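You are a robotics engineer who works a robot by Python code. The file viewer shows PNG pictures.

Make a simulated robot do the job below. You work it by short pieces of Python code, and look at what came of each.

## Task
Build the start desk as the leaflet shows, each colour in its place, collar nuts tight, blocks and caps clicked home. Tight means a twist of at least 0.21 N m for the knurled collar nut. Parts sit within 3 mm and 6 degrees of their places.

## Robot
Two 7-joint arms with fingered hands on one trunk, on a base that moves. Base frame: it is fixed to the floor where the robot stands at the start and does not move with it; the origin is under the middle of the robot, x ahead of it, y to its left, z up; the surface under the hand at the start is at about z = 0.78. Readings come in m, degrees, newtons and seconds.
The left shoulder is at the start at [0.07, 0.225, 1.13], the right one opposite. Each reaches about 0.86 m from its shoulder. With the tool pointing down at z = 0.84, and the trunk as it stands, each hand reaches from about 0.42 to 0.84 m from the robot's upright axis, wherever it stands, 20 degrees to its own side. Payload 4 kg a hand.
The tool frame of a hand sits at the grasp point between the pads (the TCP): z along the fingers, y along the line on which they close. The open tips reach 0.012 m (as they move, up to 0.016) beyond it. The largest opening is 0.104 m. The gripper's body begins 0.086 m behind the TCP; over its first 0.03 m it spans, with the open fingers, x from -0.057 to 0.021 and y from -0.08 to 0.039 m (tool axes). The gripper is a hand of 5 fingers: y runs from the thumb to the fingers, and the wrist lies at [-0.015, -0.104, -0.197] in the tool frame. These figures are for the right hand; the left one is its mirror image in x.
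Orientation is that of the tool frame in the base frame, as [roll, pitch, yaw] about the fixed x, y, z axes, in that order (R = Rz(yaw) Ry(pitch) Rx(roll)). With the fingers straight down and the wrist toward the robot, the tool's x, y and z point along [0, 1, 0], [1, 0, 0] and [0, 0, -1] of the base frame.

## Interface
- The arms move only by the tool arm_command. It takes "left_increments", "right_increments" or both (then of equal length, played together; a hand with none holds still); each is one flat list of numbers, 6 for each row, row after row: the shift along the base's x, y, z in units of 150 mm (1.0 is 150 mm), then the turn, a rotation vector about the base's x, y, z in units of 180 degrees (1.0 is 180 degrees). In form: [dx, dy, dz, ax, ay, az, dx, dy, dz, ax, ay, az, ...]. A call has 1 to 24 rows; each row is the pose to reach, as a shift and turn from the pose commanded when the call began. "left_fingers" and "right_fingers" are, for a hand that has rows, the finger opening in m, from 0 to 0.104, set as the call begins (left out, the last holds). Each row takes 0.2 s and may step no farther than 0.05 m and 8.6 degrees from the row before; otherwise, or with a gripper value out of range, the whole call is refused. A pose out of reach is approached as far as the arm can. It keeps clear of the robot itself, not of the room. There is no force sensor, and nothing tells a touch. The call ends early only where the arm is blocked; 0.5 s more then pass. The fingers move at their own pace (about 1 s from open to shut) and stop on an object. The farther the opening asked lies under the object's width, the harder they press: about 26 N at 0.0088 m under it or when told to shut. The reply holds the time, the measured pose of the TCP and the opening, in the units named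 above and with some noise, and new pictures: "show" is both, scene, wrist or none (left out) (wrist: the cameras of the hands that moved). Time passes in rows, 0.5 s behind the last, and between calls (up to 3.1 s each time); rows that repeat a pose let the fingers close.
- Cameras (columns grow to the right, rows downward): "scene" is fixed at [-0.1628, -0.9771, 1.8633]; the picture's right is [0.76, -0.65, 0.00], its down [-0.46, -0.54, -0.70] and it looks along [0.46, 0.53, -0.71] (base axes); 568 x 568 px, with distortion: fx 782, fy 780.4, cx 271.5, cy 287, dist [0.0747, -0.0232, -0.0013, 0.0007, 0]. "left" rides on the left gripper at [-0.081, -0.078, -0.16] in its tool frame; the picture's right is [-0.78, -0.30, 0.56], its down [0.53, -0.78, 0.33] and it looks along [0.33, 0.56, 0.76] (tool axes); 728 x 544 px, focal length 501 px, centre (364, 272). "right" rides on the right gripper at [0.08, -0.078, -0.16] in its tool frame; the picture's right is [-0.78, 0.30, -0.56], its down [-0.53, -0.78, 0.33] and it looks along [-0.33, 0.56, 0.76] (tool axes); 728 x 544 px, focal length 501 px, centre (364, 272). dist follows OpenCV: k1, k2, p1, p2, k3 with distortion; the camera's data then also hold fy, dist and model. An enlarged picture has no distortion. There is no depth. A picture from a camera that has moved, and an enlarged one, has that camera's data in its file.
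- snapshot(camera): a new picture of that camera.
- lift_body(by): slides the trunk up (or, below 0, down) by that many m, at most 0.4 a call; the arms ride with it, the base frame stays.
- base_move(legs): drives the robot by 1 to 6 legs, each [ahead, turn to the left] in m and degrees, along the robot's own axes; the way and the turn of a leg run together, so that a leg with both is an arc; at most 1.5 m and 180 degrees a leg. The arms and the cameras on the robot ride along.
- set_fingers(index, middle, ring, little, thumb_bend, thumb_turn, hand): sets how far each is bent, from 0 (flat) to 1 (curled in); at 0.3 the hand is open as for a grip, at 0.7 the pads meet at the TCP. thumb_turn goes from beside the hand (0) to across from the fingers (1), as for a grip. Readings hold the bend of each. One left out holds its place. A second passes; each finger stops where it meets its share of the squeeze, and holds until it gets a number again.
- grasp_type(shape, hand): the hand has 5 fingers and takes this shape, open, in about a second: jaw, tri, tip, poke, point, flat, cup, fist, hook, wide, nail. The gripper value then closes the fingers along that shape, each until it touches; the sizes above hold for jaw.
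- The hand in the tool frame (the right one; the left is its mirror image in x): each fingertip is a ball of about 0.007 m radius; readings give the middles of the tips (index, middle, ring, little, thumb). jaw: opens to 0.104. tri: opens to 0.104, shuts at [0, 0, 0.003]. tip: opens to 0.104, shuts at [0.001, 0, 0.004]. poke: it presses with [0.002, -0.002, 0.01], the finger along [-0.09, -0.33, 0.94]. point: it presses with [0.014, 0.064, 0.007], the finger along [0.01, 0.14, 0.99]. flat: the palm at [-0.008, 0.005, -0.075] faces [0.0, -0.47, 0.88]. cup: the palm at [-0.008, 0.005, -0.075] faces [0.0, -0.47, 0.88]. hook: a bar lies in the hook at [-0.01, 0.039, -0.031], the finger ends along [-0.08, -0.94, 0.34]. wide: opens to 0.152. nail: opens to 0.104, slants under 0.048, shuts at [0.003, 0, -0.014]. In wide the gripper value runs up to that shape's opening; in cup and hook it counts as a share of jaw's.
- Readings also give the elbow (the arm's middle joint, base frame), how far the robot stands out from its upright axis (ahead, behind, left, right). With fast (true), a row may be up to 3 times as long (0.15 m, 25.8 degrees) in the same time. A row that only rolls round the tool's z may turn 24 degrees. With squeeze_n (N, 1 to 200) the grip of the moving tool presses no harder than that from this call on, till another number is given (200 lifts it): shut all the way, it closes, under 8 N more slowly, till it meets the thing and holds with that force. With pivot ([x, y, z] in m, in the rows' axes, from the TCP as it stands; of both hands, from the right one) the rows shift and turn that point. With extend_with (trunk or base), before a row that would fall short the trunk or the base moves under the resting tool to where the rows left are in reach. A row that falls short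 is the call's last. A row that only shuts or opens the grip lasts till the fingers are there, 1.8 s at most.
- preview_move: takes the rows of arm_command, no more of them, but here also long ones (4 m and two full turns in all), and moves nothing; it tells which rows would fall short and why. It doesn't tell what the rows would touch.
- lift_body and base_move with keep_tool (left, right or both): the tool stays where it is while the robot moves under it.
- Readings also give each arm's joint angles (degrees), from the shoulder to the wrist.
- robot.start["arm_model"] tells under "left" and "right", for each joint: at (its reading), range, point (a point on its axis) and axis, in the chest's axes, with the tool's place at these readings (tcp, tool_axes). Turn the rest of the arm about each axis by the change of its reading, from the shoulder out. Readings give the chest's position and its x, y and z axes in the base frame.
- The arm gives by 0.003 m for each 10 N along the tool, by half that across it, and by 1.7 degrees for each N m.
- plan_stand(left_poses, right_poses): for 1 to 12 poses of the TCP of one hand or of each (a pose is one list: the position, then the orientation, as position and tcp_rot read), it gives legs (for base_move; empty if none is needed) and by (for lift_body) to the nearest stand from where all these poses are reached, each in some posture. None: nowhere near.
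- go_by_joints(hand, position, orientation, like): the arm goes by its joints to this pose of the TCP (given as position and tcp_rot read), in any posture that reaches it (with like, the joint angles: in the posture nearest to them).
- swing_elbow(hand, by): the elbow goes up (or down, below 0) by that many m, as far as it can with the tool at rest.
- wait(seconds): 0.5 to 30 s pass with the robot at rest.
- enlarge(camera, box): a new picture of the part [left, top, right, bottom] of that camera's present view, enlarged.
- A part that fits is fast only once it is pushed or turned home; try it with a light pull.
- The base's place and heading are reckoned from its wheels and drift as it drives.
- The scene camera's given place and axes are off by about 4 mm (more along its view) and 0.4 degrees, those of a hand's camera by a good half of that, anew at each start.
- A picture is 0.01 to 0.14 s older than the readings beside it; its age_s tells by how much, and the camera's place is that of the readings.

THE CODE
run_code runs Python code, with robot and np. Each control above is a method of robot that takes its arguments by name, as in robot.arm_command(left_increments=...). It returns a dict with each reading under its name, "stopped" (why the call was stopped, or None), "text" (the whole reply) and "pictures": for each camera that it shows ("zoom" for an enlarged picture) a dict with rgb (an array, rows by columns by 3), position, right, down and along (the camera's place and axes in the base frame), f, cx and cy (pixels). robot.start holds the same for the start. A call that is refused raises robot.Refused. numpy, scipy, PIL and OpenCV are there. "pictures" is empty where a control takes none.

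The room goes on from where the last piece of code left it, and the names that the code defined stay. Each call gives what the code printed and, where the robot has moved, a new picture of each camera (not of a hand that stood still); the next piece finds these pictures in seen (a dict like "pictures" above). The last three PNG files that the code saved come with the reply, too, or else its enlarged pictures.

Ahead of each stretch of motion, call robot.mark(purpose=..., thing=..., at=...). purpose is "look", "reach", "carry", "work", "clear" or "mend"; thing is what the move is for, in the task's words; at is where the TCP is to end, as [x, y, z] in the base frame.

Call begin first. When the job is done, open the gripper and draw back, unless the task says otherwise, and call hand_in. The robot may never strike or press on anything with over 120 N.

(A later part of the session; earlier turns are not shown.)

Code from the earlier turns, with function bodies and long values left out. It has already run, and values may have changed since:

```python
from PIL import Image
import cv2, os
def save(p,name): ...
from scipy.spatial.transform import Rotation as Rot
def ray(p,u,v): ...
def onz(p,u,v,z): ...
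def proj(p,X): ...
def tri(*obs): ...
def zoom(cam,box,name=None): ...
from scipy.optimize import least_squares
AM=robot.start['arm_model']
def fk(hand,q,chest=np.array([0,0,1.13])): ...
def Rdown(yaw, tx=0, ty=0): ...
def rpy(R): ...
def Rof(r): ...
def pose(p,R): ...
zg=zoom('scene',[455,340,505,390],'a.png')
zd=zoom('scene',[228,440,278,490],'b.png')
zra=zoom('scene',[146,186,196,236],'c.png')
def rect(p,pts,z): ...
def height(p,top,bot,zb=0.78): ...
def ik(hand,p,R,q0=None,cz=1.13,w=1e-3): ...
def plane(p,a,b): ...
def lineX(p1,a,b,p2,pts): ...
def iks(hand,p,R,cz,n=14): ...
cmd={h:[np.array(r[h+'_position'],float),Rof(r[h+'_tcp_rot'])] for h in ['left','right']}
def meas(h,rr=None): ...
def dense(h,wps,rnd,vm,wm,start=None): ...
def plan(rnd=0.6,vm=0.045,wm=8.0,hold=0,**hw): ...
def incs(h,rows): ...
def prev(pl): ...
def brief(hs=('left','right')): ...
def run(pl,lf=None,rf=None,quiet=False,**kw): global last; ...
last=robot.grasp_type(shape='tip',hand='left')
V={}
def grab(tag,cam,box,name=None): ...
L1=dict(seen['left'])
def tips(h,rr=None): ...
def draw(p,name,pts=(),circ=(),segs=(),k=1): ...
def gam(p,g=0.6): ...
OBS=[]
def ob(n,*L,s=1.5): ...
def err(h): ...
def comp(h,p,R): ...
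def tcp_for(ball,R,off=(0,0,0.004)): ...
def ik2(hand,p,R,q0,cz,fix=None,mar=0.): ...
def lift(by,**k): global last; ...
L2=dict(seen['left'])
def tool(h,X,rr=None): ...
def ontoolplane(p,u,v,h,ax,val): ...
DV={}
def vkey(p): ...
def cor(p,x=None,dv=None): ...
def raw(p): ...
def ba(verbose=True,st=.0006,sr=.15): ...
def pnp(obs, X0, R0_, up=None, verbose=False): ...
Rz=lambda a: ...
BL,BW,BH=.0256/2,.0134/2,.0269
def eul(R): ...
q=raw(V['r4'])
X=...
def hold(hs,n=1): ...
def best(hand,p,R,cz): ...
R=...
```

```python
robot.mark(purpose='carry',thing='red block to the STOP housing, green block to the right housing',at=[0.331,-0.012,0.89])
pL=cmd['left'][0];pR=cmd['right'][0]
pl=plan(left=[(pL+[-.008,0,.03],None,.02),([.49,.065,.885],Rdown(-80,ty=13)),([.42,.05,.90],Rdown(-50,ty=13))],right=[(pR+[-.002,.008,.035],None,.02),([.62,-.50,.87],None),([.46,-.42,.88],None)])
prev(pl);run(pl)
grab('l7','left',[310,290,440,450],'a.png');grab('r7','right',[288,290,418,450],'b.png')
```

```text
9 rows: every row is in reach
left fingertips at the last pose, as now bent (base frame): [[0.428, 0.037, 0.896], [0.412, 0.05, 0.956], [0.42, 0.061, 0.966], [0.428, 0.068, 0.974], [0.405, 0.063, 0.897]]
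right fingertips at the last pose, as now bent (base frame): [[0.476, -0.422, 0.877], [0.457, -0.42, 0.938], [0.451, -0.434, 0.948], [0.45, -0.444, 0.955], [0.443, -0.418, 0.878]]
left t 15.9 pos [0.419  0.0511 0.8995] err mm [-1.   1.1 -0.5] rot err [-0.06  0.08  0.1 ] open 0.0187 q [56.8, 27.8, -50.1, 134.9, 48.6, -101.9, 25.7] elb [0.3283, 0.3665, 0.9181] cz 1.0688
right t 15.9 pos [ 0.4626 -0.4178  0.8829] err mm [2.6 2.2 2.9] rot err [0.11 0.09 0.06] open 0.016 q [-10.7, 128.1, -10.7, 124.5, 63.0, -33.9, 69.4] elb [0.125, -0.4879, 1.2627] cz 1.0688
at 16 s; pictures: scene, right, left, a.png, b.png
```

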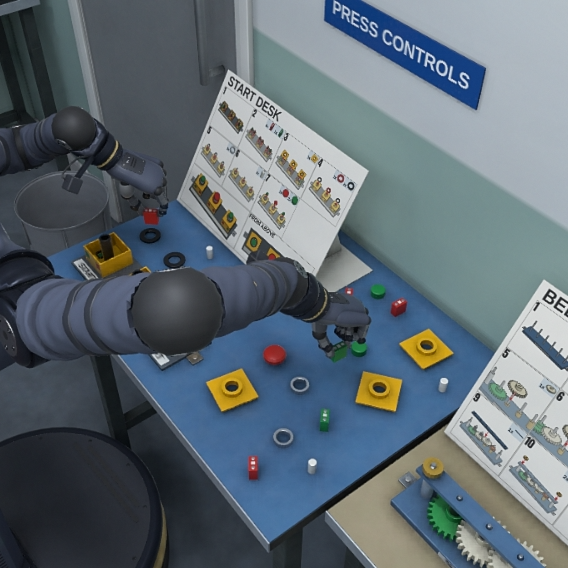

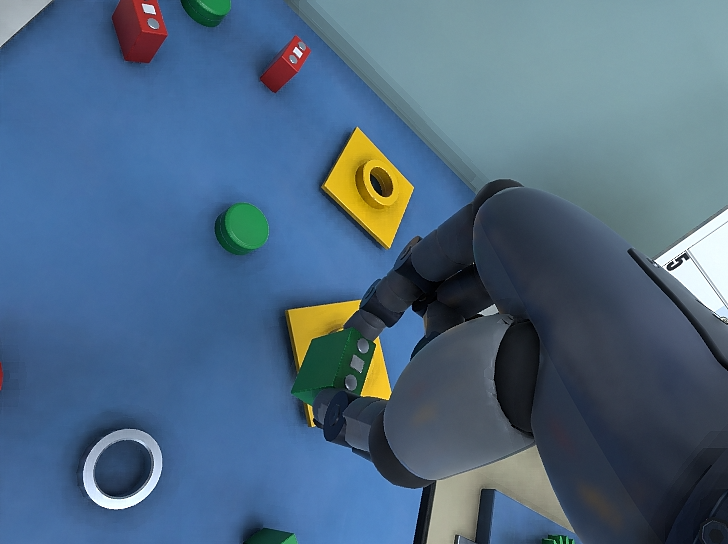

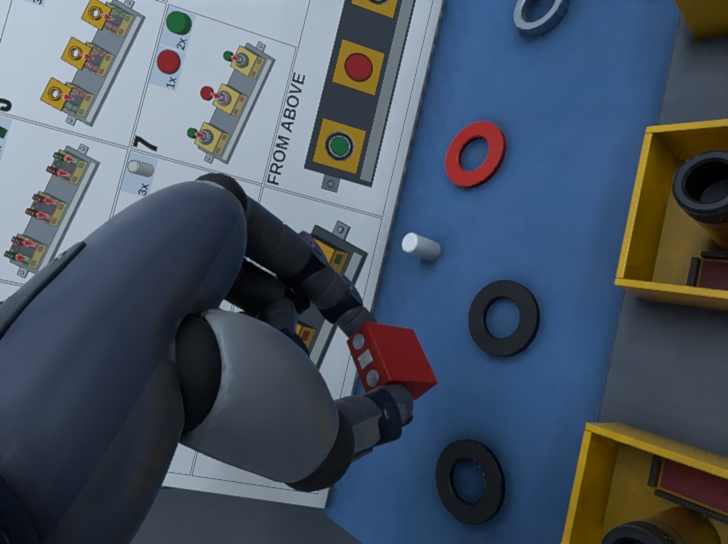

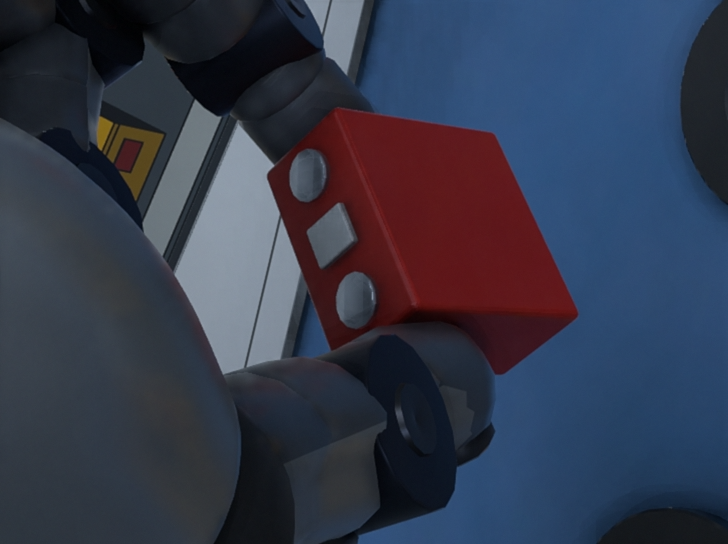

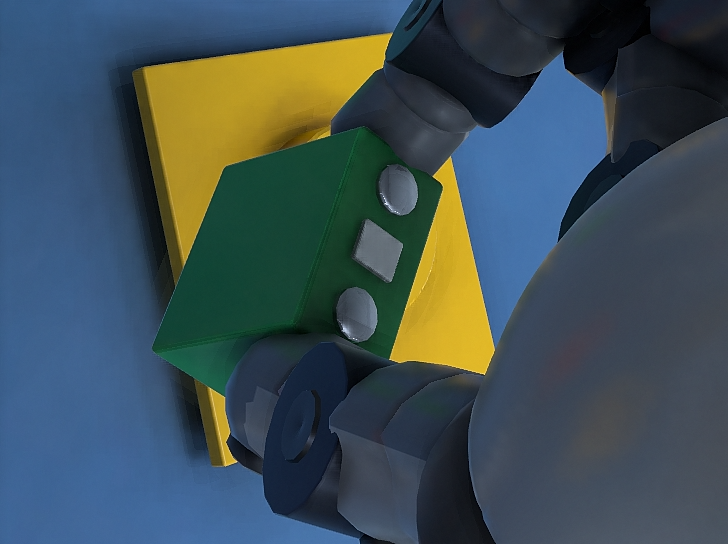

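```python
def keep(tag,cam):
    p=dict(seen[cam]);p['cam']=cam
    if cam!='scene':p['tool']=meas(cam)
    V[tag]=p;return p
keep('L7','left');keep('R7','right');keep('S7','scene')
grab('l8','left',[560,110,728,330],'a.png');grab('l9','left',[550,400,728,544],'b.png');grab('r8','right',[90,0,430,260],'c.png');grab('l10','left',[420,0,600,200]);grab('l11','left',[390,220,560,540])
lift(0.22,keep_tool='left')
```

```text
trunk 1.0688 -> 1.2866
left t 19.8 pos [0.4176 0.0492 0.9002] err mm [-2.4 -0.8  0.2] rot err [0.01 0.14 0.12] open 0.0181 q [32.1, 35.4, -66.4, 122.9, 18.8, -70.2, 21.1] elb [0.2249, 0.4015, 1.0543] cz 1.2866
right t 19.8 pos [ 0.4615 -0.4198  1.102 ] err mm [1.5 0.2 2. ] rot err [ 0.01  0.1  -0.04] open 0.0156 q [-10.5, 128.4, -10.7, 124.4, 63.7, -33.7, 69.0] elb [0.1233, -0.4855, 1.4837] cz 1.2866
at 20 s; pictures: scene, right, a.png, b.png, c.png
```

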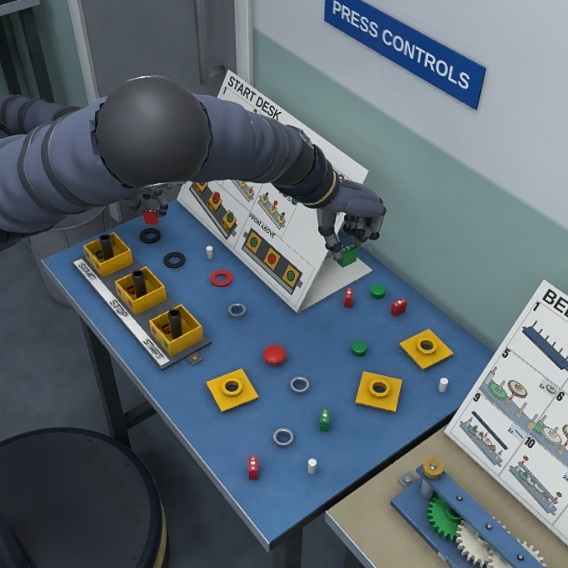

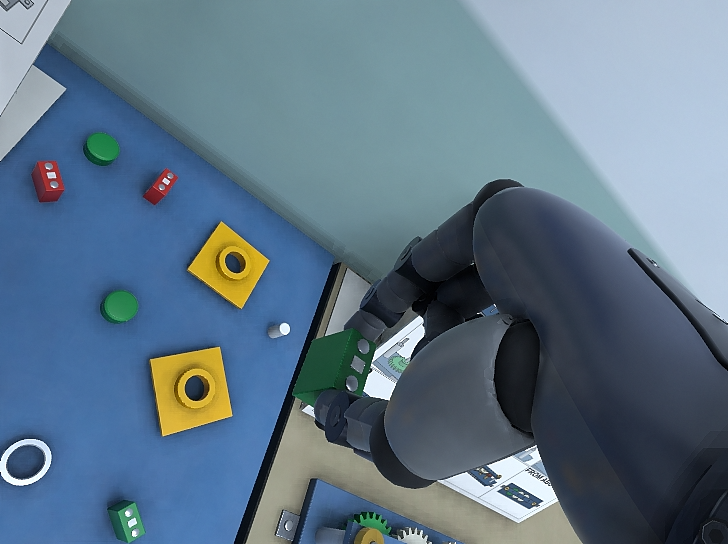

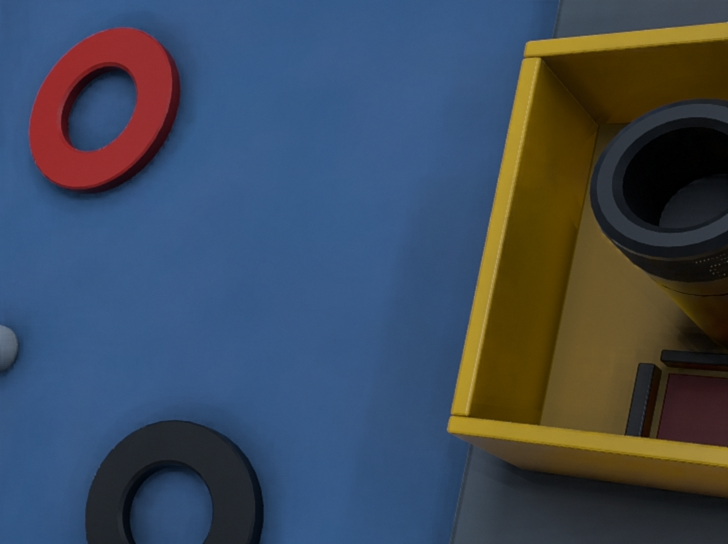

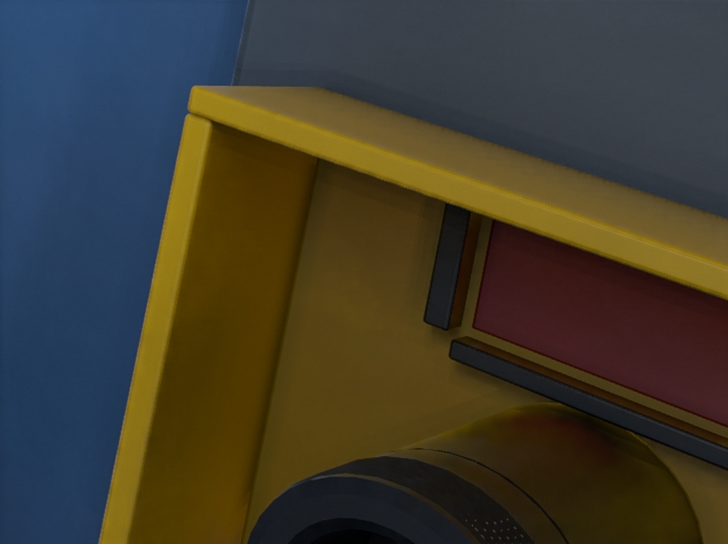

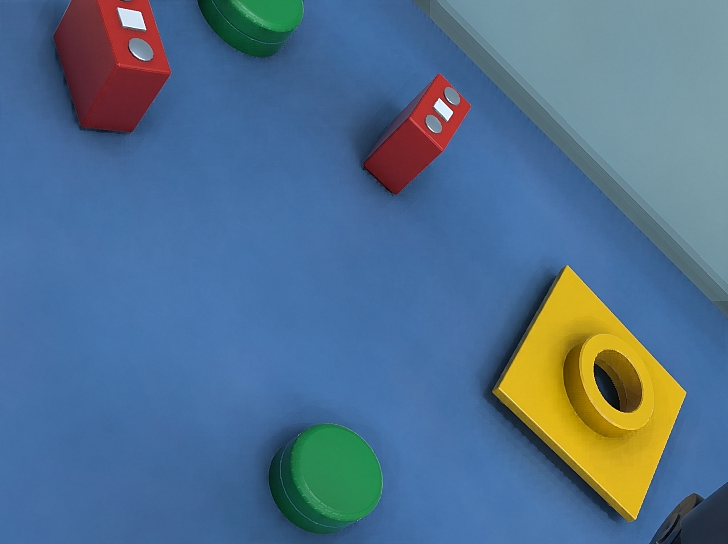

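```python
keep('S8','scene');keep('R8','right')
grab('sH1','scene',[76,220,142,286],'a.png');grab('sH2','scene',[108,255,174,321],'b.png');grab('sH3','scene',[143,295,209,361],'c.png')
for n,(u,v) in dict(ring1=(150,235),ring2=(174,260),pinB=(209,252),ringR=(221,278),nut1=(237,310),capR=(274,354),nut2=(299,383),nut3=(283,437),pinC=(312,465),Ga=(325,419),Rb=(349,297),Rc=(398,306),gcap1=(378,291),gcap2=(358,348),pinA=(443,384)).items():
    grab('s_'+n,'scene',[u-24,v-24,u+24,v+24])
for n,(u,v) in dict(lidA=(426,348),lidB=(379,391),lidC=(232,390)).items(): grab('s_'+n,'scene',[u-33,v-33,u+33,v+33])
for k,n in zip(['sH1','sH2','sH3'],'abc'):save(gam(V[k],.7),n+'.png')
```

```text
at 20 s; pictures: a.png, b.png, c.png
```

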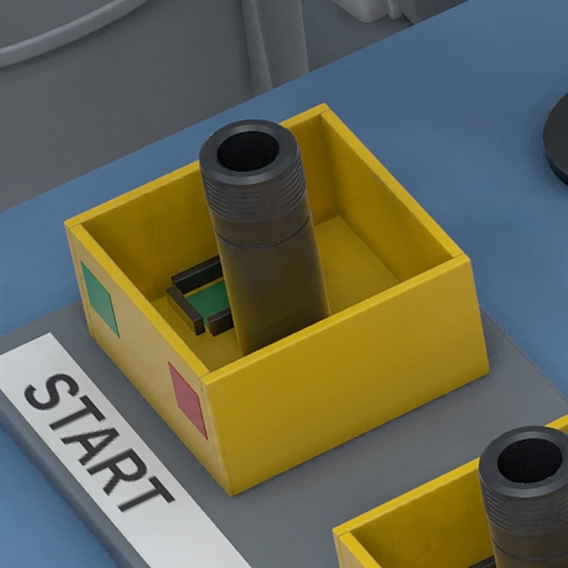

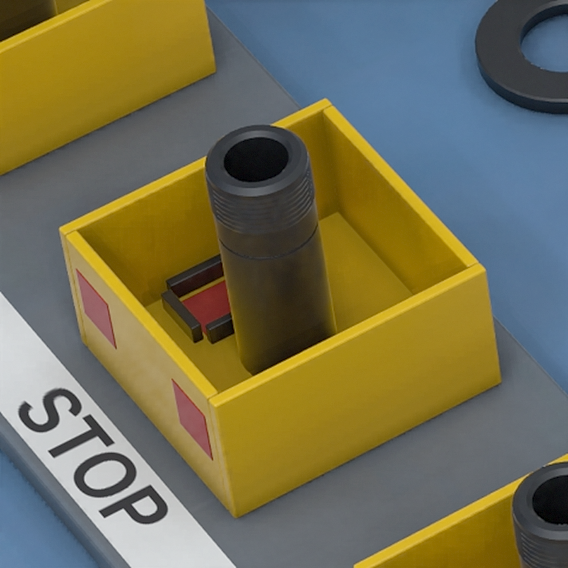

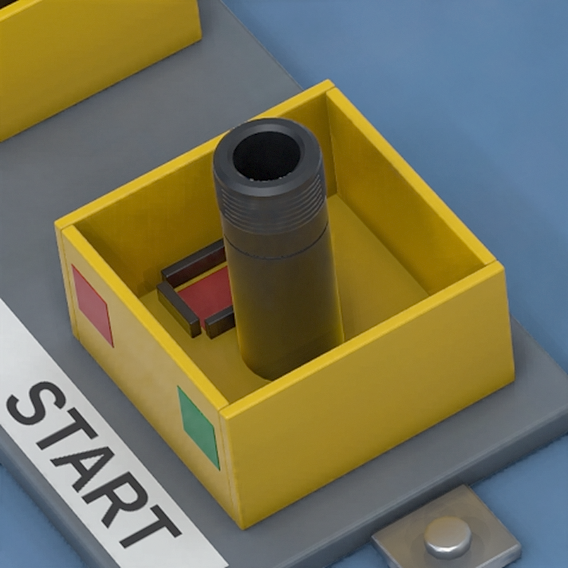

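```python
HP=dict(H1=dict(pp=(324,103),pm=(470,258),mm=(209,384),mp=(65,223),mmb=(231,496),pmb=(489,373),post=(248,152)),
H2=dict(pp=(327,99),pm=(485,268),mm=(216,405),mp=(60,229),mmb=(237,517),pmb=(500,383),post=(256,159)),
H3=dict(pp=(330,80),pm=(503,266),mm=(226,419),mp=(55,222),mmb=(245,529),pmb=(514,380),post=(267,155)))
ob('H2pm',(V['sH2'],485,268),(V['l8'],526,42));ob('H2pp',(V['sH2'],327,99),(V['l8'],447,431));ob('H1pm',(V['sH1'],470,258),(V['l9'],192,86));ob('H1pmb',(V['sH1'],489,373),(V['l9'],318,87));ob('H1pp',(V['sH1'],324,103))
r8=V['r8'];ob('Rb',(r8,132,19));ob('Rc',(r8,443,110));ob('lidA1',(r8,567,266));ob('lidA2',(r8,686,393));ob('lidA3',(r8,635,520));ob('lidA4',(r8,496,389));ob('lidB1',(V['r7'],143,67));ob('lidB4',(V['r7'],224,465))
PT=ba()
def hmodel(k,n,x):
    cx,cy,psi,s,a,zr,zb,zp=x
    o={'H1':s,'H2':0,'H3':-s}[k]
    if n=='post':m=np.array([0,o,zp])
    else:m=np.array([a if n[0]=='p' else -a,o+(a if n[1]=='p' else -a),zb if n.endswith('b') else zr])
    return Rz(psi)@m+[cx,cy,0]
def f(x):
    r=[]
    for k in HP:
        q=cor(V['s'+k])
        for n,uv in HP[k].items():r.append((proj(q,hmodel(k,n,x))[0]-uv)/1.5)
    for n,p,u,v,s in OBS:
        if n[0]=='H' and p['cam']!='scene':r.append((proj(cor(p),hmodel(n[:2],n[2:],x))[0]-[u,v])/2)
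    return np.concatenate(r)
s=least_squares(f,[.33,-.03,-3.8,.125,.0335,.8225,.7865,.853],x_scale=[1e-3,1e-3,1,1e-3,1e-3,1e-3,1e-3,1e-3]);HX=s.x;print(HX,np.abs(s.fun).max(),np.sqrt((s.fun**2).mean()))
def desk(X,k='H2',x=None):
    x=HX if x is None else x
    return Rz(x[2]).T@(np.array(X)-[x[0],x[1],0])-[0,{'H1':x[3],'H2':0,'H3':-x[3]}[k],0]
def undesk(m,k='H2',x=None):
    x=HX if x is None else x
    return Rz(x[2])@(np.array(m,float)+[0,{'H1':x[3],'H2':0,'H3':-x[3]}[k],0])+[x[0],x[1],0]
for z in [.787,.789,.791]:
    print(z,'floor pp',desk(onz(cor(V['sH2']),337,211,z)),'floor pm',desk(onz(cor(V['l8']),598,123,z)),desk(onz(cor(V['l9']),319,160,z),'H1'))
for z in [.792,.794]:
    print(z,'H1- rail end',[desk(onz(cor(V['l9']),u,v,z),'H1')[:2] for u,v in [(424,321),(446,329),(452,341),(450,357)]],'H2+',[desk(onz(cor(V['l8']),u,v,z))[:2] for u,v in [(638,363),(654,364),(662,351),(661,361)]])
    print('  scene H2+',[desk(onz(cor(V['sH2']),u,v,z))[:2] for u,v in [(162,295),(170,291),(193,330),(201,326),(168,280),(207,323)]])
print('pad corner',desk(onz(cor(V['l9']),474,328,.789),'H1'),desk(onz(cor(V['l8']),668,374,.789)))
```

```text
scene [-1.2  0.1  1.2] [-0.11  0.01  0.13] +- [2.6 2.7 2.7] [0.11 0.1  0.09]
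left [ 2.2 -0.1  0.2] [-0.12  0.02 -0.05] +- [0.7 0.7 1.1] [0.15 0.14 0.13]
right [-0.2  0.2  0.4] [ 0.03  0.22 -0.04] +- [0.7 0.6 1.3] [0.12 0.13 0.13]
left [0.2811 0.0362 1.0357] [ 0.  -0.1  0.2] [0.   0.03 0.02]
left [0.4222 0.1495 0.9705] [0.4 0.4 0.2] [-0.   -0.    0.03]
left [0.4463 0.2277 1.0223] [ 0.3 -0.1 -0.2] [ 0.   -0.07  0.08]
left [0.4548 0.225  0.9664] [-0.6 -0.1 -0.1] [ 0.    0.02 -0.03]
right [ 0.3364 -0.3453  1.2116] [-0.3 -0.1  0.3] [-0.02  0.01 -0.02]
right [ 0.3949 -0.3074  1.0295] [ 0.7 -0.2 -0.2] [-0.08 -0.05  0.05]
right [ 0.5956 -0.4249  1.0138] [ 0.3 -0.4  0.4] [-0.05 -0.01  0.06]
right [ 0.6013 -0.4458  0.9561] [-0.3  0.2 -0. ] [ 0.01 -0.01 -0.04]
right [ 0.6036 -0.445   0.9551] [-0.3  0.4 -0.8] [ 0.01 -0.   -0.05]
rms 0.4 worst [('Ra_n', 'scene', [1.4, -1.2]), ('lidA2', 'scene', [-0.2, 1.6]), ('Gb4b', 'right', [-1.5, 0.3]), ('lidA3', 'right', [1.4, 0.2]), ('lidB4', 'right', [-0.1, 1.1])]
[ 0.3265 -0.031  -3.7627  0.1251  0.0336  0.8213  0.7857  0.8486] 1.5628392700872002 0.5968083864786329
0.787 floor pp [0.0319 0.0337 0.787 ] floor pm [ 0.0318 -0.0322  0.787 ] [ 0.0315 -0.0255  0.787 ]
0.789 floor pp [0.0311 0.0318 0.789 ] floor pm [ 0.0311 -0.0315  0.789 ] [ 0.0308 -0.0258  0.789 ]
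0.791 floor pp [0.0302 0.0299 0.791 ] floor pm [ 0.0304 -0.0307  0.791 ] [ 0.0301 -0.0261  0.791 ]
0.792 H1- rail end [array([ 0.0162, -0.0133]), array([ 0.014 , -0.0134]), array([ 0.0132, -0.0124]), array([ 0.0131, -0.0107])] H2+ [array([0.0164, 0.0137]), array([0.014 , 0.0137]), array([0.0132, 0.0113]), array([0.0131, 0.0131])]
  scene H2+ [array([-0.015 ,  0.0296]), array([-0.013 ,  0.0297]), array([-0.015,  0.016]), array([-0.0129,  0.016 ]), array([-0.0116,  0.0329]), array([-0.0114,  0.016 ])]
0.794 H1- rail end [array([ 0.0156, -0.0137]), array([ 0.0134, -0.0138]), array([ 0.0127, -0.0128]), array([ 0.0126, -0.0111])] H2+ [array([0.0158, 0.0141]), array([0.0135, 0.0141]), array([0.0127, 0.0118]), array([0.0125, 0.0135])]
  scene H2+ [array([-0.0158,  0.0278]), array([-0.0137,  0.0278]), array([-0.0157,  0.0141]), array([-0.0137,  0.0141]), array([-0.0124,  0.0311]), array([-0.0122,  0.0141])]
pad corner [ 0.0122 -0.014   0.789 ] [0.0125 0.0146 0.789 ]
at 20 s; pictures: none, as the robot has not moved
```

```python
def intool(p,X,R):
    P,Rt=p['tool'];return (X-P)@Rt,Rt.T@R
q=raw(V['l7']);P,Rt=V['l7']['tool']
X,R=pnp([(q,(BL,-BW,0),335,107),(q,(BL,BW,0),267,175),(q,(-BL,-BW,0),412,307),(q,(0,0,.0014),332,235),(q,(-BL,-BW,-BH),578,314),(q,(BL,-BW,-BH),494,133),(q,(-BL,BW,-BH),499,375)],P,Rz(-50),verbose=True)
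print(X,eul(R));bL=intool(V['l7'],X,R);print(bL[0]*1000,last['left_fingertips'])
q=raw(V['l6']);P,Rt=V['l6']['tool']
X,R=pnp([(q,(BL,-BW,0),343,109),(q,(BL,BW,0),273,176),(q,(-BL,-BW,0),418,313),(q,(0,0,.0014),337,237),(q,(-BL,-BW,-BH),582,321),(q,(BL,-BW,-BH),501,135),(q,(-BL,BW,-BH),503,377)],P,Rz(-95),verbose=True)
print('on table',X,eul(R),intool(V['l6'],X,R)[0]*1000)
q=raw(V['r7']);P,Rt=V['r7']['tool']
X,R=pnp([(q,(BL,BW,0),362,125),(q,(BL,-BW,0),443,183),(q,(-BL,BW,0),294,323),(q,(0,0,.0014),379,249),(q,(-BL,BW,-BH),151,349),(q,(BL,BW,-BH),224,166)],P,Rz(-7),verbose=True)
print(X,eul(R));bR=intool(V['r7'],X,R);print(bR[0]*1000,last['right_fingertips'])
def tool_for(b,X,R):
    Rt=R@b[1].T;return np.array(X)-Rt@b[0],Rt
tp,tR=tool_for(bL,undesk([0,.0209,.8213+.0269+.008]),Rz(HX[2]));print(tp,rpy(tR))
pa,Rc_=comp('left',tp,tR)
pl=plan(left=[(pa+[.005,.004,.035],Rc_),(pa,Rc_,.018)],hold=1);prev(pl)
```

```text
res px [ 1.   1.1  0.2 -1.3  2.5 -0.8 -4.4  0.4 -1.2  1.7 -0.3  0.5  2.2 -1.5]
[0.4176 0.0483 0.8996] [ -1.6  -0.3 -47.9]
[-2.8076  1.2495 -0.7223] [[-0.0008, 0.0154, 0.0036], [0.0091, -0.0021, -0.0594], [0.0257, -0.0056, -0.0644], [0.0374, -0.0059, -0.0698], [-0.0013, -0.018, 0.0036]]
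res px [ 0.7  1.3  0.4 -2.2  1.9 -0.9 -3.6  1.3 -0.6  0.2 -0.3  0.7  1.4 -0.4]
on table [0.5348 0.0673 0.8065] [ -1.   -0.3 -93.3] [-1.4524 -0.2593 -0.3211]
res px [ 1.  -0.5 -1.5  0.6 -0.5  0.6  0.6 -0.9  0.2  0.5  0.3 -0.3]
[ 0.4608 -0.4201  0.8823] [-0.1  1.1 -7.1]
[-2.4566 -1.5179  0.9106] [[0.0002, 0.0158, 0.0041], [-0.0084, -0.0025, -0.0577], [-0.0251, -0.0036, -0.0663], [-0.0372, -0.0052, -0.0698], [-0.0003, -0.0179, 0.0039]]
[ 0.3269 -0.0072  0.8562] [-179.6698  -14.4845   84.2022]
10 rows: every row is in reach
left fingertips at the last pose, as now bent (base frame): [[0.343, -0.008, 0.852], [0.324, -0.012, 0.915], [0.323, 0.002, 0.925], [0.323, 0.013, 0.933], [0.309, -0.005, 0.853]]
at 20 s; pictures: scene
```

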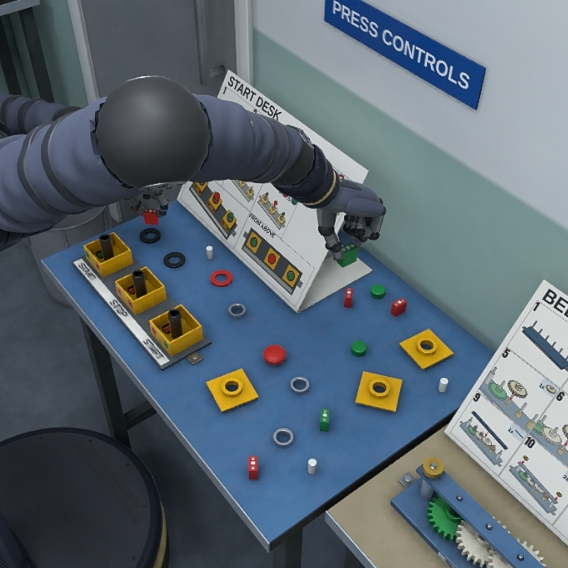

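```python
def fitblock(p,pts,X0,R0_,prior=None,up=None):
    q=raw(p);P,Rt=p['tool']
    def f(x):
        R=Rot.from_rotvec(x[3:]).as_matrix()@R0_
        r=[(proj(q,R@np.array(m)+x[:3])[0]-[u,v])/2 for m,u,v in pts]
        if prior is not None:r.append((((x[:3]-P)@Rt)-prior[0])/prior[1])
        if up:r.append(R[:2,2]/np.radians(up))
        return np.concatenate(r)
    s=least_squares(f,np.r_[X0,0,0,0],x_scale=[1e-3]*3+[1e-2]*3)
    return s.x[:3],Rot.from_rotvec(s.x[3:]).as_matrix()@R0_
X,R=fitblock(V['l7'],[((BL,-BW,0),335,107),((BL,BW,0),267,175),((-BL,-BW,0),412,307),((-BL,-BW,-BH),578,314),((BL,-BW,-BH),494,133),((-BL,BW,-BH),499,375)],V['l7']['tool'][0],Rz(-50),prior=(np.array([-.0015,-.0005,-.001]),np.array([.002,.001,.0007])),up=1)
bL=intool(V['l7'],X,R);print(bL[0]*1000,eul(R))
tp,tR=tool_for(bL,undesk([0,.0215,.8213+.0269+.004]),Rz(HX[2]));pa,Rc_=comp('left',tp,tR)
run(plan(left=[(pa+[.005,.005,.04],Rc_),(pa,Rc_,.018)],hold=1))
grab('l12','left',[290,270,560,500],'a.png');grab('s12','scene',[108,240,174,306],'b.png')
```

```text
[-2.9897  1.0109 -1.318 ] [ -1.5  -0.2 -47.9]
left t 22.0 pos [ 0.3284 -0.0067  0.8498] err mm [-1.2 -1.2 -1.7] rot err [ 0.07 -0.03  0.03] open 0.0181 q [14.8, 10.6, -74.7, 113.8, -22.9, -104.0, 57.5] elb [0.1581, 0.2658, 0.9738] cz 1.289
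at 22 s; pictures: scene, left, a.png, b.png
```

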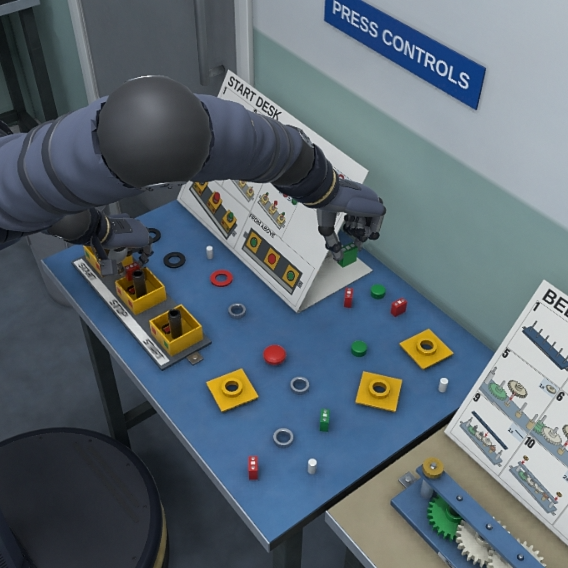

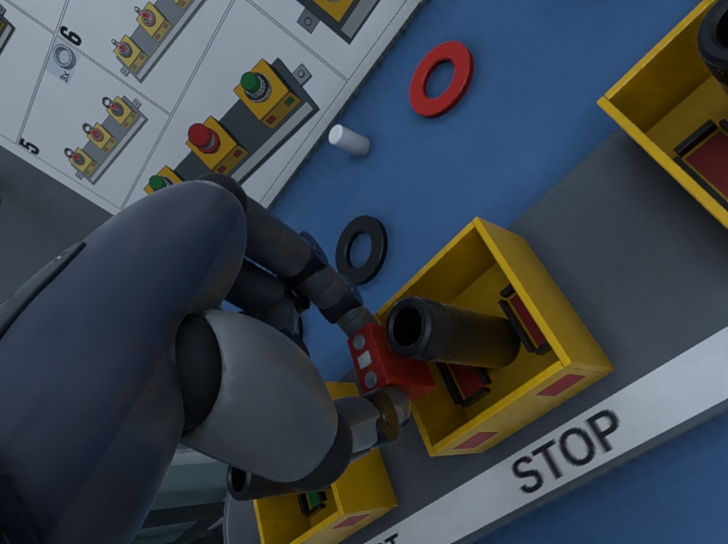

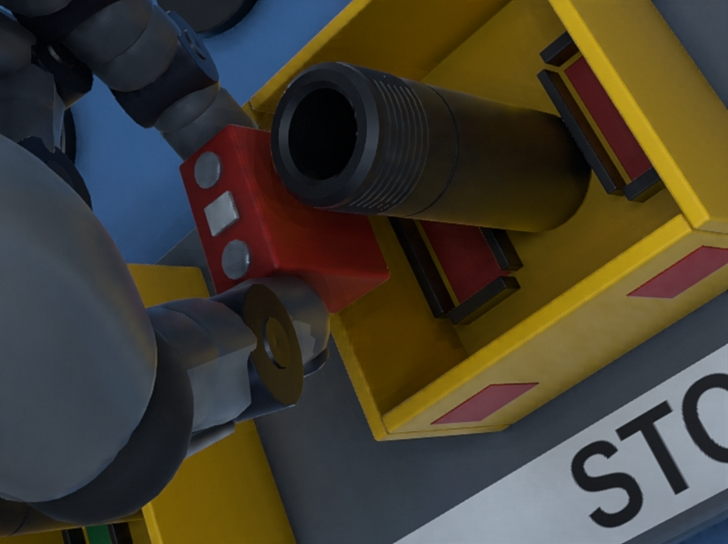

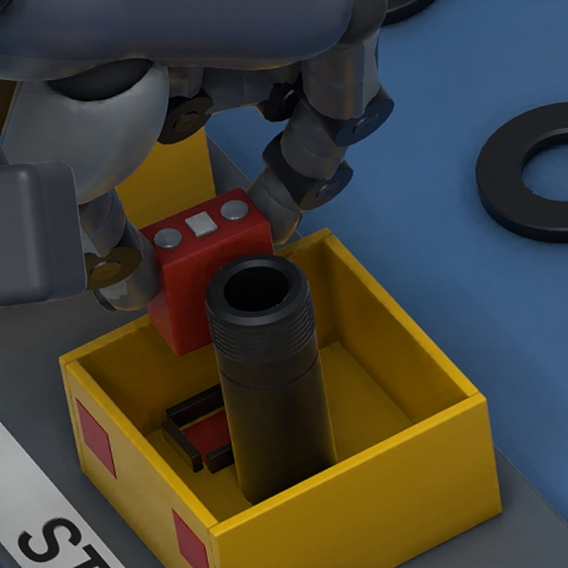

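```python
from scipy.ndimage import map_coordinates
from scipy.spatial import ConvexHull
def cls(c,kind):
    c=np.asarray(c,float);r,g,b=c[...,0],c[...,1],c[...,2];s=r+g+b+15
    if kind=='yellow':return (((r+g)/2-b)/s>.2)&(g>.55*r)&(r>.9*g)&(s>85)
    if kind=='red':return ((r-np.maximum(g,b))/s>.2)&(g<.55*r)
    if kind=='green':return ((g-r)/s>.16)&(g>1.1*b)
    if kind=='black':return ((b-r)/s<.1)&(((r+g)/2-b)/s<.16)&((r-g)/s<.12)&(s<330)
    if kind=='white':return (np.abs(b-r)/s<.085)&(s>230)
    if kind=='metal':return (np.abs(b-r)/s<.11)&((r-g)/s<.1)
    if kind=='notblue':return (b-r)/s<.14
def find_edges(p,uv,n,kind,w,sgn=1):
    if '_f' not in p:p['_f']=cv2.GaussianBlur(p['rgb'].astype(np.float32),(0,0),.8)
    im=p['_f'];H,W=im.shape[:2];t=np.arange(-w-5,w+5.01,.5)
    U=uv[:,None,0]+n[:,None,0]*t;Vv=uv[:,None,1]+n[:,None,1]*t
    pr=np.stack([map_coordinates(im[...,k],[Vv,U],order=1,mode='nearest') for k in range(3)],-1)
    ok=(U.min(1)>0)&(U.max(1)<W-1)&(Vv.min(1)>0)&(Vv.max(1)<H-1)
    g=np.linalg.norm(np.gradient(pr,axis=1),axis=2);out=np.full(len(uv),np.nan)
    m=None if kind is None else cls(pr,kind)
    if m is not None and sgn<0:m=~m
    for i in np.where(ok)[0]:
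        if m is None:
            j=10+np.argmax(g[i,10:-10])
            if g[i,j]<1.5:continue
        else:
            c=[j for j in range(9,len(t)-10) if m[i,j] and not m[i,j+1] and m[i,j-7:j].mean()>.8 and m[i,j+1:j+8].mean()<.2]
            if not c:continue
            j=min(c,key=lambda j:abs(t[j]));j=j-5+np.argmax(g[i,j-5:j+7])
        a,b,c=g[i,j-1:j+2];den=a-2*b+c
        out[i]=t[j]+(.25*(a-c)/den if den<-1e-6 else 0)
    return out
def boxpts(a,b,z0,z1,c=(0,0)):return np.array([[c[0]+i*a,c[1]+j*b,z] for i in(-1,1) for j in(-1,1) for z in(z0,z1)])
def circ(r,z,n=72,c=(0,0)):
    a=np.arange(n)*2*np.pi/n;return np.stack([c[0]+r*np.cos(a),c[1]+r*np.sin(a),np.full(n,z)],1)
def outline_fit(scene_fn,x0,scale,prior=None,ws=(12,6,3,2),show=None,step=5,pr=True):
    # scene_fn(x) -> list of (picture, camera, world points of a convex body, rounding radius, colour, sign)
    x=np.array(x0,float);scale=np.array(scale,float)
    for w in ws:
        M=[]
        for k,(p,q,X,rr,kind,sgn) in enumerate(scene_fn(x)):
            d=(X-q['position'])@q['along']
            if d.min()<.02:continue
            uv=proj(q,X);h=ConvexHull(uv).vertices;I=[];J=[];T=[]
            for i,j in zip(h,np.roll(h,-1)):
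                L=np.linalg.norm(uv[j]-uv[i])
                if L>4000:continue
                ts=[.5] if L<14 else np.arange(5,L-4.9,step)/L
                for t in ts:I.append(i);J.append(j);T.append(t)
            if not T:continue
            I,J,T=np.array(I),np.array(J),np.array(T);e=uv[J]-uv[I];e/=np.linalg.norm(e,axis=1)[:,None];n=np.stack([e[:,1],-e[:,0]],1)
            off=rr*q['f']/d[I];c=uv[I]+(uv[J]-uv[I])*T[:,None]+n*off[:,None]
            t=find_edges(p,c,n,kind,w,sgn);v=~np.isnan(t)
            if v.any():M.append((k,I[v],J[v],c[v]+n[v]*t[v,None],off[v]))
        def f(y,rawres=False):
            sc=scene_fn(y*scale);r=[]
            for k,I,J,m,off in M:
                uv=proj(sc[k][1],sc[k][2]);e=uv[J]-uv[I];e/=np.linalg.norm(e,axis=1)[:,None];n=np.stack([e[:,1],-e[:,0]],1)
                r.append(((m-uv[I])*n).sum(1)-off)
            r=np.concatenate(r)
            if rawres:return r
            s=max(w/5,.6);r=np.sign(r)*s*np.sqrt(np.log1p((r/s)**2))/2.5   # neighbouring samples are not independent
            return r if prior is None else np.r_[r,prior(y*scale)]
        s=least_squares(f,x/scale,diff_step=None,max_nfev=25);x=s.x*scale
    r=f(s.x,True);sd=np.sqrt(np.diag(np.linalg.pinv(s.jac.T@s.jac)))*scale*.6
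    if pr:print('edges',len(r),'median |res| px',np.median(np.abs(r)).round(2))
    if show:
        sc=scene_fn(x)
        for name,pp in show.items():
            im=np.ascontiguousarray(gam(pp,.7)['rgb']).copy()
            for k,(p,q,X,rr,kind,sgn) in enumerate(sc):
                if p is pp and ((X-q['position'])@q['along']).min()>.02:
                    uv=proj(q,X);cv2.polylines(im,[(uv[ConvexHull(uv).vertices]*16).astype(np.int32)],True,(0,255,255),1,cv2.LINE_AA,4)
            for k,I,J,m,off in M:
                if sc[k][0] is pp:
                    for a in m:cv2.circle(im,(int(a[0]*16),int(a[1]*16)),20,(255,0,255),-1,cv2.LINE_AA,4)
            Image.fromarray(im).save(name)
    return x,sd
def hbox(k,x,r=.0004): return np.array([undesk(m,k,x) for m in boxpts(x[4]-r,x[4]-r,x[6]-r*0,x[5]-r)])
keep('L12','left');grab('l13','left',[400,190,640,470]);grab('l14','left',[320,300,450,420])
hv=[V[k] for k in ['sH1','sH2','sH3','L12','l13','L7','l8','l9','lh']]+[L1,L2]
keys=sorted({vkey(p) for p in hv}-{None})
def sc(x):
    out=[];hx=np.r_[x[:7],0];B={k:hbox(k,hx) for k in ['H1','H2','H3']}
    for p in hv:
        q=cor(p) if p['cam']=='scene' else cor(p,None,x[7+6*keys.index(vkey(p)):][:6])
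        out+=[(p,q,B[k],.0004,'yellow',1) for k in B]
    return out
sg=np.tile([.0007]*3+[.003]*3,len(keys))
x,sd=outline_fit(sc,np.r_[HX[:7],np.concatenate([DV.get(k,np.zeros(6)) for k in keys])],np.r_[[1e-3,1e-3,1,1e-3,1e-3,1e-3,1e-3],sg],prior=lambda x:x[7:]/sg,show={'a.png':V['l13'],'b.png':V['sH2'],'c.png':V['L12']})
print(x[:7]*[1e3,1e3,1,1e3,1e3,1e3,1e3],sd[:7]*[1e3,1e3,1,1e3,1e3,1e3,1e3])
for i,k in enumerate(keys):print(np.array(k[1:]),(x[7+6*i:10+6*i]*1000).round(2),np.degrees(x[10+6*i:13+6*i]).round(2))
xh=x
```

```text
edges 1794 median |res| px 0.13
[325.9651 -31.6219  -3.7771 124.97    33.9709 822.3177 787.081 ] [0.0857 0.1628 0.0103 0.0346 0.0197 0.1825 0.1882]
[ 0.2389 -0.1161  0.9848] [-1.41  0.51 -1.67] [-0.03  0.06 -0.  ]
[0.2811 0.0362 1.0357] [-0.07 -0.72  0.03] [-0.06  0.01 -0.01]
[0.4463 0.2277 1.0223] [-0.03 -0.19  0.2 ] [-0.01  0.04  0.07]
[0.4548 0.225  0.9664] [-0.21  0.04  0.07] [-0.    0.01 -0.02]
at 22 s; pictures: a.png, b.png, c.png
```

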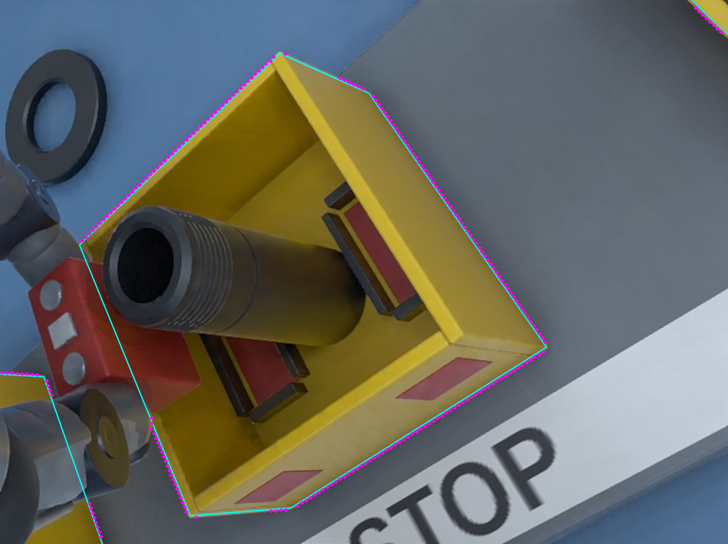

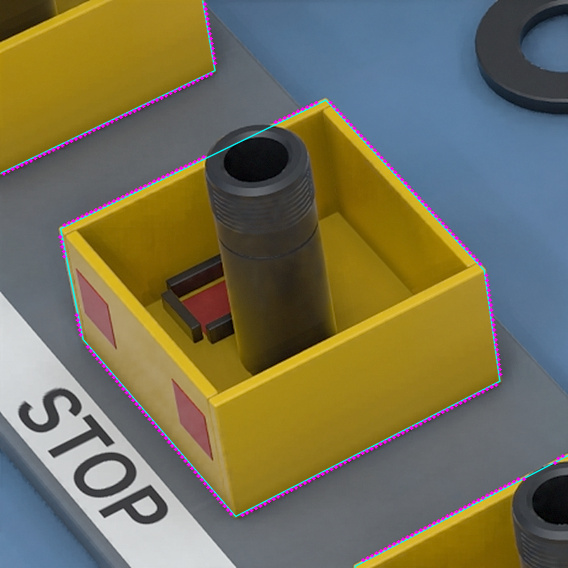

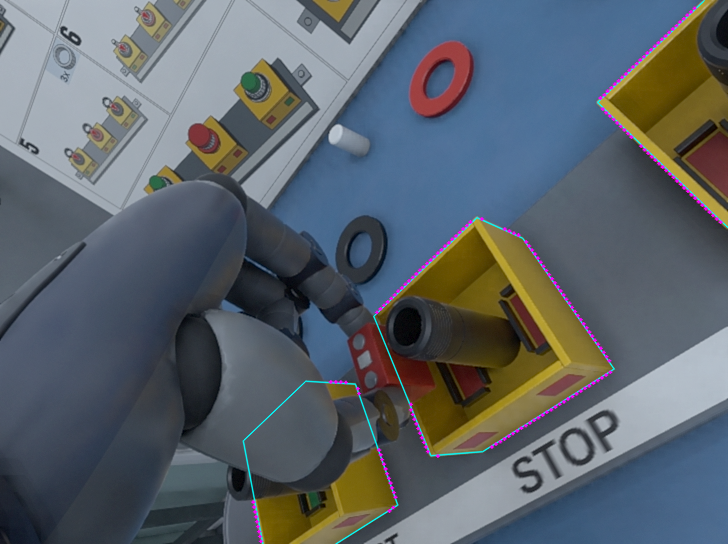

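```python
HX=np.r_[xh[:7],.8496]
for i,k in enumerate(keys):DV[k]=xh[7+6*i:13+6*i]
def blk(X,R,d,r=.0006): return boxpts(d[0]/2-r,d[1]/2-r,-d[2]+r,-r)@R.T+X
bl=[('Gb',zg,'green',[.6666,-.5563,-7]),('Rd',zd,'red',[.247,-.459,50]),('Ra',zra,'red',[.5106,.130,75]),('Ra2',V['s3'],'red',[.535,.0675,86]),('Ga',V['s_Ga'],'green',[.3887,-.467,40]),('Rb',V['s_Rb'],'red',[.616,-.2946,40]),('Rc',V['s_Rc'],'red',[.6688,-.374,-5.5])]
zd['cam']='scene'
for r_ in [.0003,.0008]:
    def sc(x):return [(p,cor(p),blk([x[3+3*i],x[4+3*i],.781+x[2]],Rz(x[5+3*i]),x[:3],r_),r_,k,1) for i,(n,p,k,_) in enumerate(bl)]
    x,sd=outline_fit(sc,np.r_[.026,.014,.027,np.concatenate([b[3] for b in bl])],[1e-3]*3+[1e-3,1e-3,1]*len(bl),show={'a.png':zd})
    print(r_,x[:3]*1000,sd[:3]*1000)
BP={b[0]:x[3+3*i:6+3*i] for i,b in enumerate(bl)};print(BP)
```

```text
edges 744 median |res| px 0.22
0.0003 [25.5612 13.6797 27.2327] [0.0692 0.0356 0.0803]
edges 668 median |res| px 0.17
0.0008 [25.8542 13.8836 27.5689] [0.071  0.0364 0.0833]
{'Gb': array([ 0.6669, -0.5575, -6.9207]), 'Rd': array([ 0.2557, -0.4453, 49.4635]), 'Ra': array([ 0.5098,  0.1284, 74.867 ]), 'Ra2': array([ 0.5343,  0.0662, 85.1609]), 'Ga': array([ 0.3893, -0.4682, 42.1036]), 'Rb': array([ 0.6158, -0.296 , 40.4216]), 'Rc': array([ 0.6687, -0.3751, -6.4637])}
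at 22 s; pictures: a.png
```

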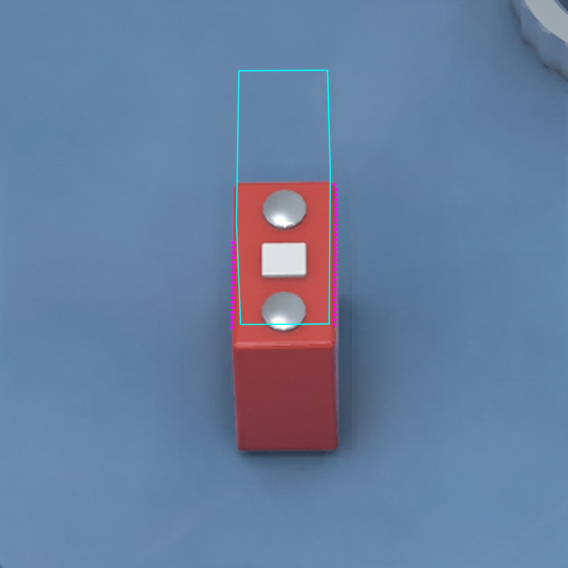

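```python
vs=[(V['l5'],'red',[.536,.067,.807,-95]),(V['l4'],'red',[.5353,.0673,.8065,-95]),(V['l1'],'red',[.510,.130,.808,75]),(V['r4'],'green',[.668,-.5585,.807,-7]),(V['r2'],'green',[.667,-.557,.8095,-7]),(V['r1'],'green',[.6664,-.556,.8085,-7])]
def sc(x):return [(p,raw(p),blk(x[3+4*i:6+4*i],Rz(x[6+4*i]),[.026,x[0],x[1]],x[2]),.0008,k,1) for i,(p,k,_) in enumerate(vs)]
for r_ in [.0005,.0008,.0011]:
    def sc(x):return [(p,raw(p),blk(x[2+4*i:5+4*i],Rz(x[5+4*i]),[.026,x[0],x[1]],r_),r_,k,1) for i,(p,k,_) in enumerate(vs)]
    x,sd=outline_fit(sc,np.r_[.014,.0277,np.concatenate([v[2] for v in vs])],[1e-3]*2+[1e-3,1e-3,1e-3,1]*len(vs),ws=(16,8,4,2),show={'a.png':V['l5'],'b.png':V['r4']})
    print(r_,x[:2]*1000,sd[:2]*1000);print(x[2:].reshape(-1,4))
```

```text
edges 553 median |res| px 0.24
0.0005 [13.9009 27.635 ] [0.0789 0.1496]
[[  0.5371   0.0662   0.8061 -94.5815]
 [  0.5355   0.0671   0.8062 -94.9932]
 [  0.5119   0.1275   0.8029  75.1571]
 [  0.6684  -0.559    0.8061  -6.7142]
 [  0.6685  -0.5592   0.8069  -6.7607]
 [  0.6676  -0.5581   0.8056  -6.7294]]
edges 536 median |res| px 0.21
0.0008 [13.9745 27.6893] [0.0797 0.1519]
[[  0.5364   0.0666   0.8069 -94.5584]
 [  0.535    0.0674   0.807  -94.9397]
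 [  0.5111   0.1287   0.8055  75.1737]
 [  0.668   -0.5583   0.8071  -6.6125]
 [  0.6681  -0.5586   0.8078  -6.6701]
 [  0.6672  -0.5575   0.8067  -6.4448]]
edges 525 median |res| px 0.26
0.0011 [14.0508 27.6323] [0.0815 0.1576]
[[  0.5355   0.0673   0.808  -94.5723]
 [  0.534    0.0682   0.8085 -94.9721]
 [  0.5105   0.1297   0.8076  75.1564]
 [  0.6676  -0.5575   0.8082  -6.6622]
 [  0.6677  -0.5578   0.809   -6.6362]
 [  0.6668  -0.5566   0.8081  -6.6242]]
at 22 s; pictures: a.png, b.png
```

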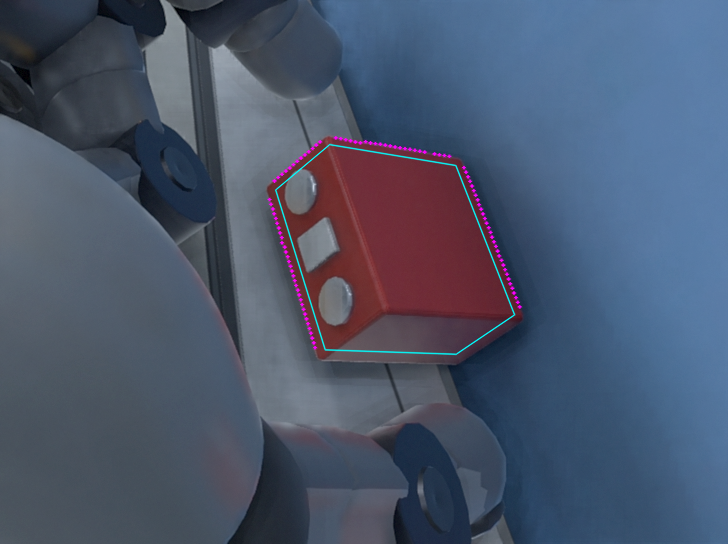

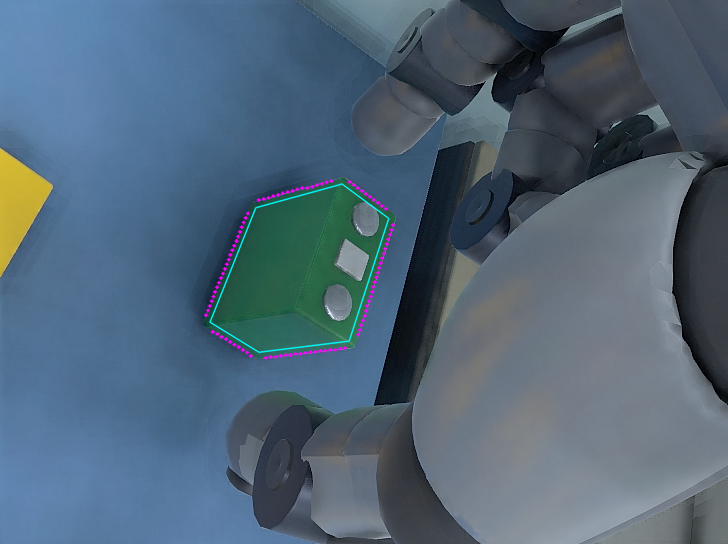

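```python
BD=[.026,.014,.0277];BRD=.00105
def fit_held(p,b,kind,show=None,ws=(14,7,3,2),sp=.002,sa=2.):
    P,Rt=p['tool'];q=raw(p)
    def bp(x):return b[0]+x[:3],b[1]@Rot.from_rotvec(x[3:]).as_matrix()
    def sc(x):
        t,R=bp(x);return [(p,q,blk(P+Rt@t,Rt@R,BD,BRD),BRD,kind,1)]
    sg=np.array([sp]*3+[np.radians(sa)]*3)
    x,sd=outline_fit(sc,np.zeros(6),sg,prior=lambda x:x/sg*.6,ws=ws,show=show and {show:p})
    print('held shift mm',(x[:3]*1000).round(2),np.degrees(x[3:]).round(1),'+-',(sd[:3]*1000).round(2),np.degrees(sd[3:]).round(1),'at',(bp(x)[0]*1000).round(2));return bp(x)
def fit_desk(ps,show=None,dv0=None,ws=(14,6,3,2)):
    B={k:hbox(k,HX) for k in ['H1','H2','H3']}
    def sc(x):return [(p,cor(p,None,x),B[k],.0004,'yellow',1) for p in ps for k in B]
    sg=np.array([.002]*3+[.004]*3)
    x,sd=outline_fit(sc,np.zeros(6) if dv0 is None else dv0,sg,prior=lambda x:x/sg*.6,ws=ws,show=show)
    DV[vkey(ps[0])]=x;print('view error mm',(x[:3]*1000).round(2),np.degrees(x[3:]).round(2),'+-',(sd[:3]*1000).round(2));return x
def truetool(p):
    P,Rt=p['tool'];a=raw(p);b=cor(p)
    M=np.stack([b['right'],b['down'],b['along']],1)@np.stack([a['right'],a['down'],a['along']],1).T
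    return b['position']+M@(P-a['position']),M@Rt
def held_in_desk(p,b,k):
    P,Rt=truetool(p);X=P+Rt@b[0];R=Rz(HX[2]).T@Rt@b[1];return desk(X,k),eul(R)
b6=fit_held(V['l6'],bL,'red');P,Rt=V['l6']['tool'];print('on table',P+Rt@b6[0],eul(Rt@b6[1]))
bL=fit_held(V['l7'],bL,'red','a.png')
bL2=fit_held(V['l14'],bL,'red','b.png',sp=.0007,sa=1)
print(held_in_desk(V['l14'],bL,'H2'),held_in_desk(V['l14'],bL2,'H2'))
bR=fit_held(V['r7'],bR,'green','c.png');P,Rt=V['r6']['tool'];print('on table',P+Rt@bR[0],eul(Rt@bR[1]))
for z in [.793,.794,.795]:
    q=cor(V['l12']);print(z,[(desk(onz(q,u,v,z))*1000)[:2].round(1) for u,v in [(453,322),(446,315),(505,277),(513,287),(437,317),(444,311),(504,270),(510,268)]])
```

```text
edges 105 median |res| px 0.32
held shift mm [ 1.3  -1.48 -0.48] [-0.4  0.1 -1.3] +- [0.61 0.64 1.01] [0.7 0.6 0.5] at [-1.69 -0.47 -1.8 ]
on table [0.5343 0.0675 0.8079] [ -1.6  -0.  -93.1]
edges 122 median |res| px 0.16
held shift mm [-0.71 -0.47 -1.5 ] [0.5 0.1 0.9] +- [0.29 0.32 0.48] [0.3 0.4 0.3] at [-3.7   0.54 -2.81]
edges 131 median |res| px 0.24
held shift mm [ 1.17  0.11 -1.13] [ 0.3  1.5 -2.8] +- [0.2  0.24 0.33] [0.3 0.4 0.4] at [-2.52  0.65 -3.95]
(array([-0.0003,  0.0211,  0.8499]), array([0.5, 0. , 0.8])) (array([-0.0001,  0.022 ,  0.8513]), array([ 0.8,  1.6, -2. ]))
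edges 120 median |res| px 0.22
held shift mm [ 0.7  -0.98 -2.11] [-0.4 -0.5  0.2] +- [0.28 0.34 0.48] [0.3 0.5 0.4] at [-1.75 -2.49 -1.2 ]
on table [ 0.6638 -0.5571  0.81  ] [-0.4  0.4 -7. ]
0.793 [array([-14.7,  28.9]), array([-12.8,  29.7]), array([-13.5,  14.7]), array([-15.8,  14.2]), array([-12.2,  31.7]), array([-12. ,  29.7]), array([-12.3,  14.2]), array([-12.7,  12.9])]
0.794 [array([-15.1,  28.3]), array([-13.2,  29. ]), array([-13.9,  14.1]), array([-16.2,  13.6]), array([-12.5,  31.1]), array([-12.4,  29.1]), array([-12.7,  13.7]), array([-13. ,  12.4])]
0.795 [array([-15.4,  27.7]), array([-13.6,  28.4]), array([-14.2,  13.6]), array([-16.5,  13.1]), array([-12.9,  30.4]), array([-12.8,  28.4]), array([-13.1,  13.1]), array([-13.4,  11.8])]
at 22 s; pictures: a.png, b.png, c.png
```

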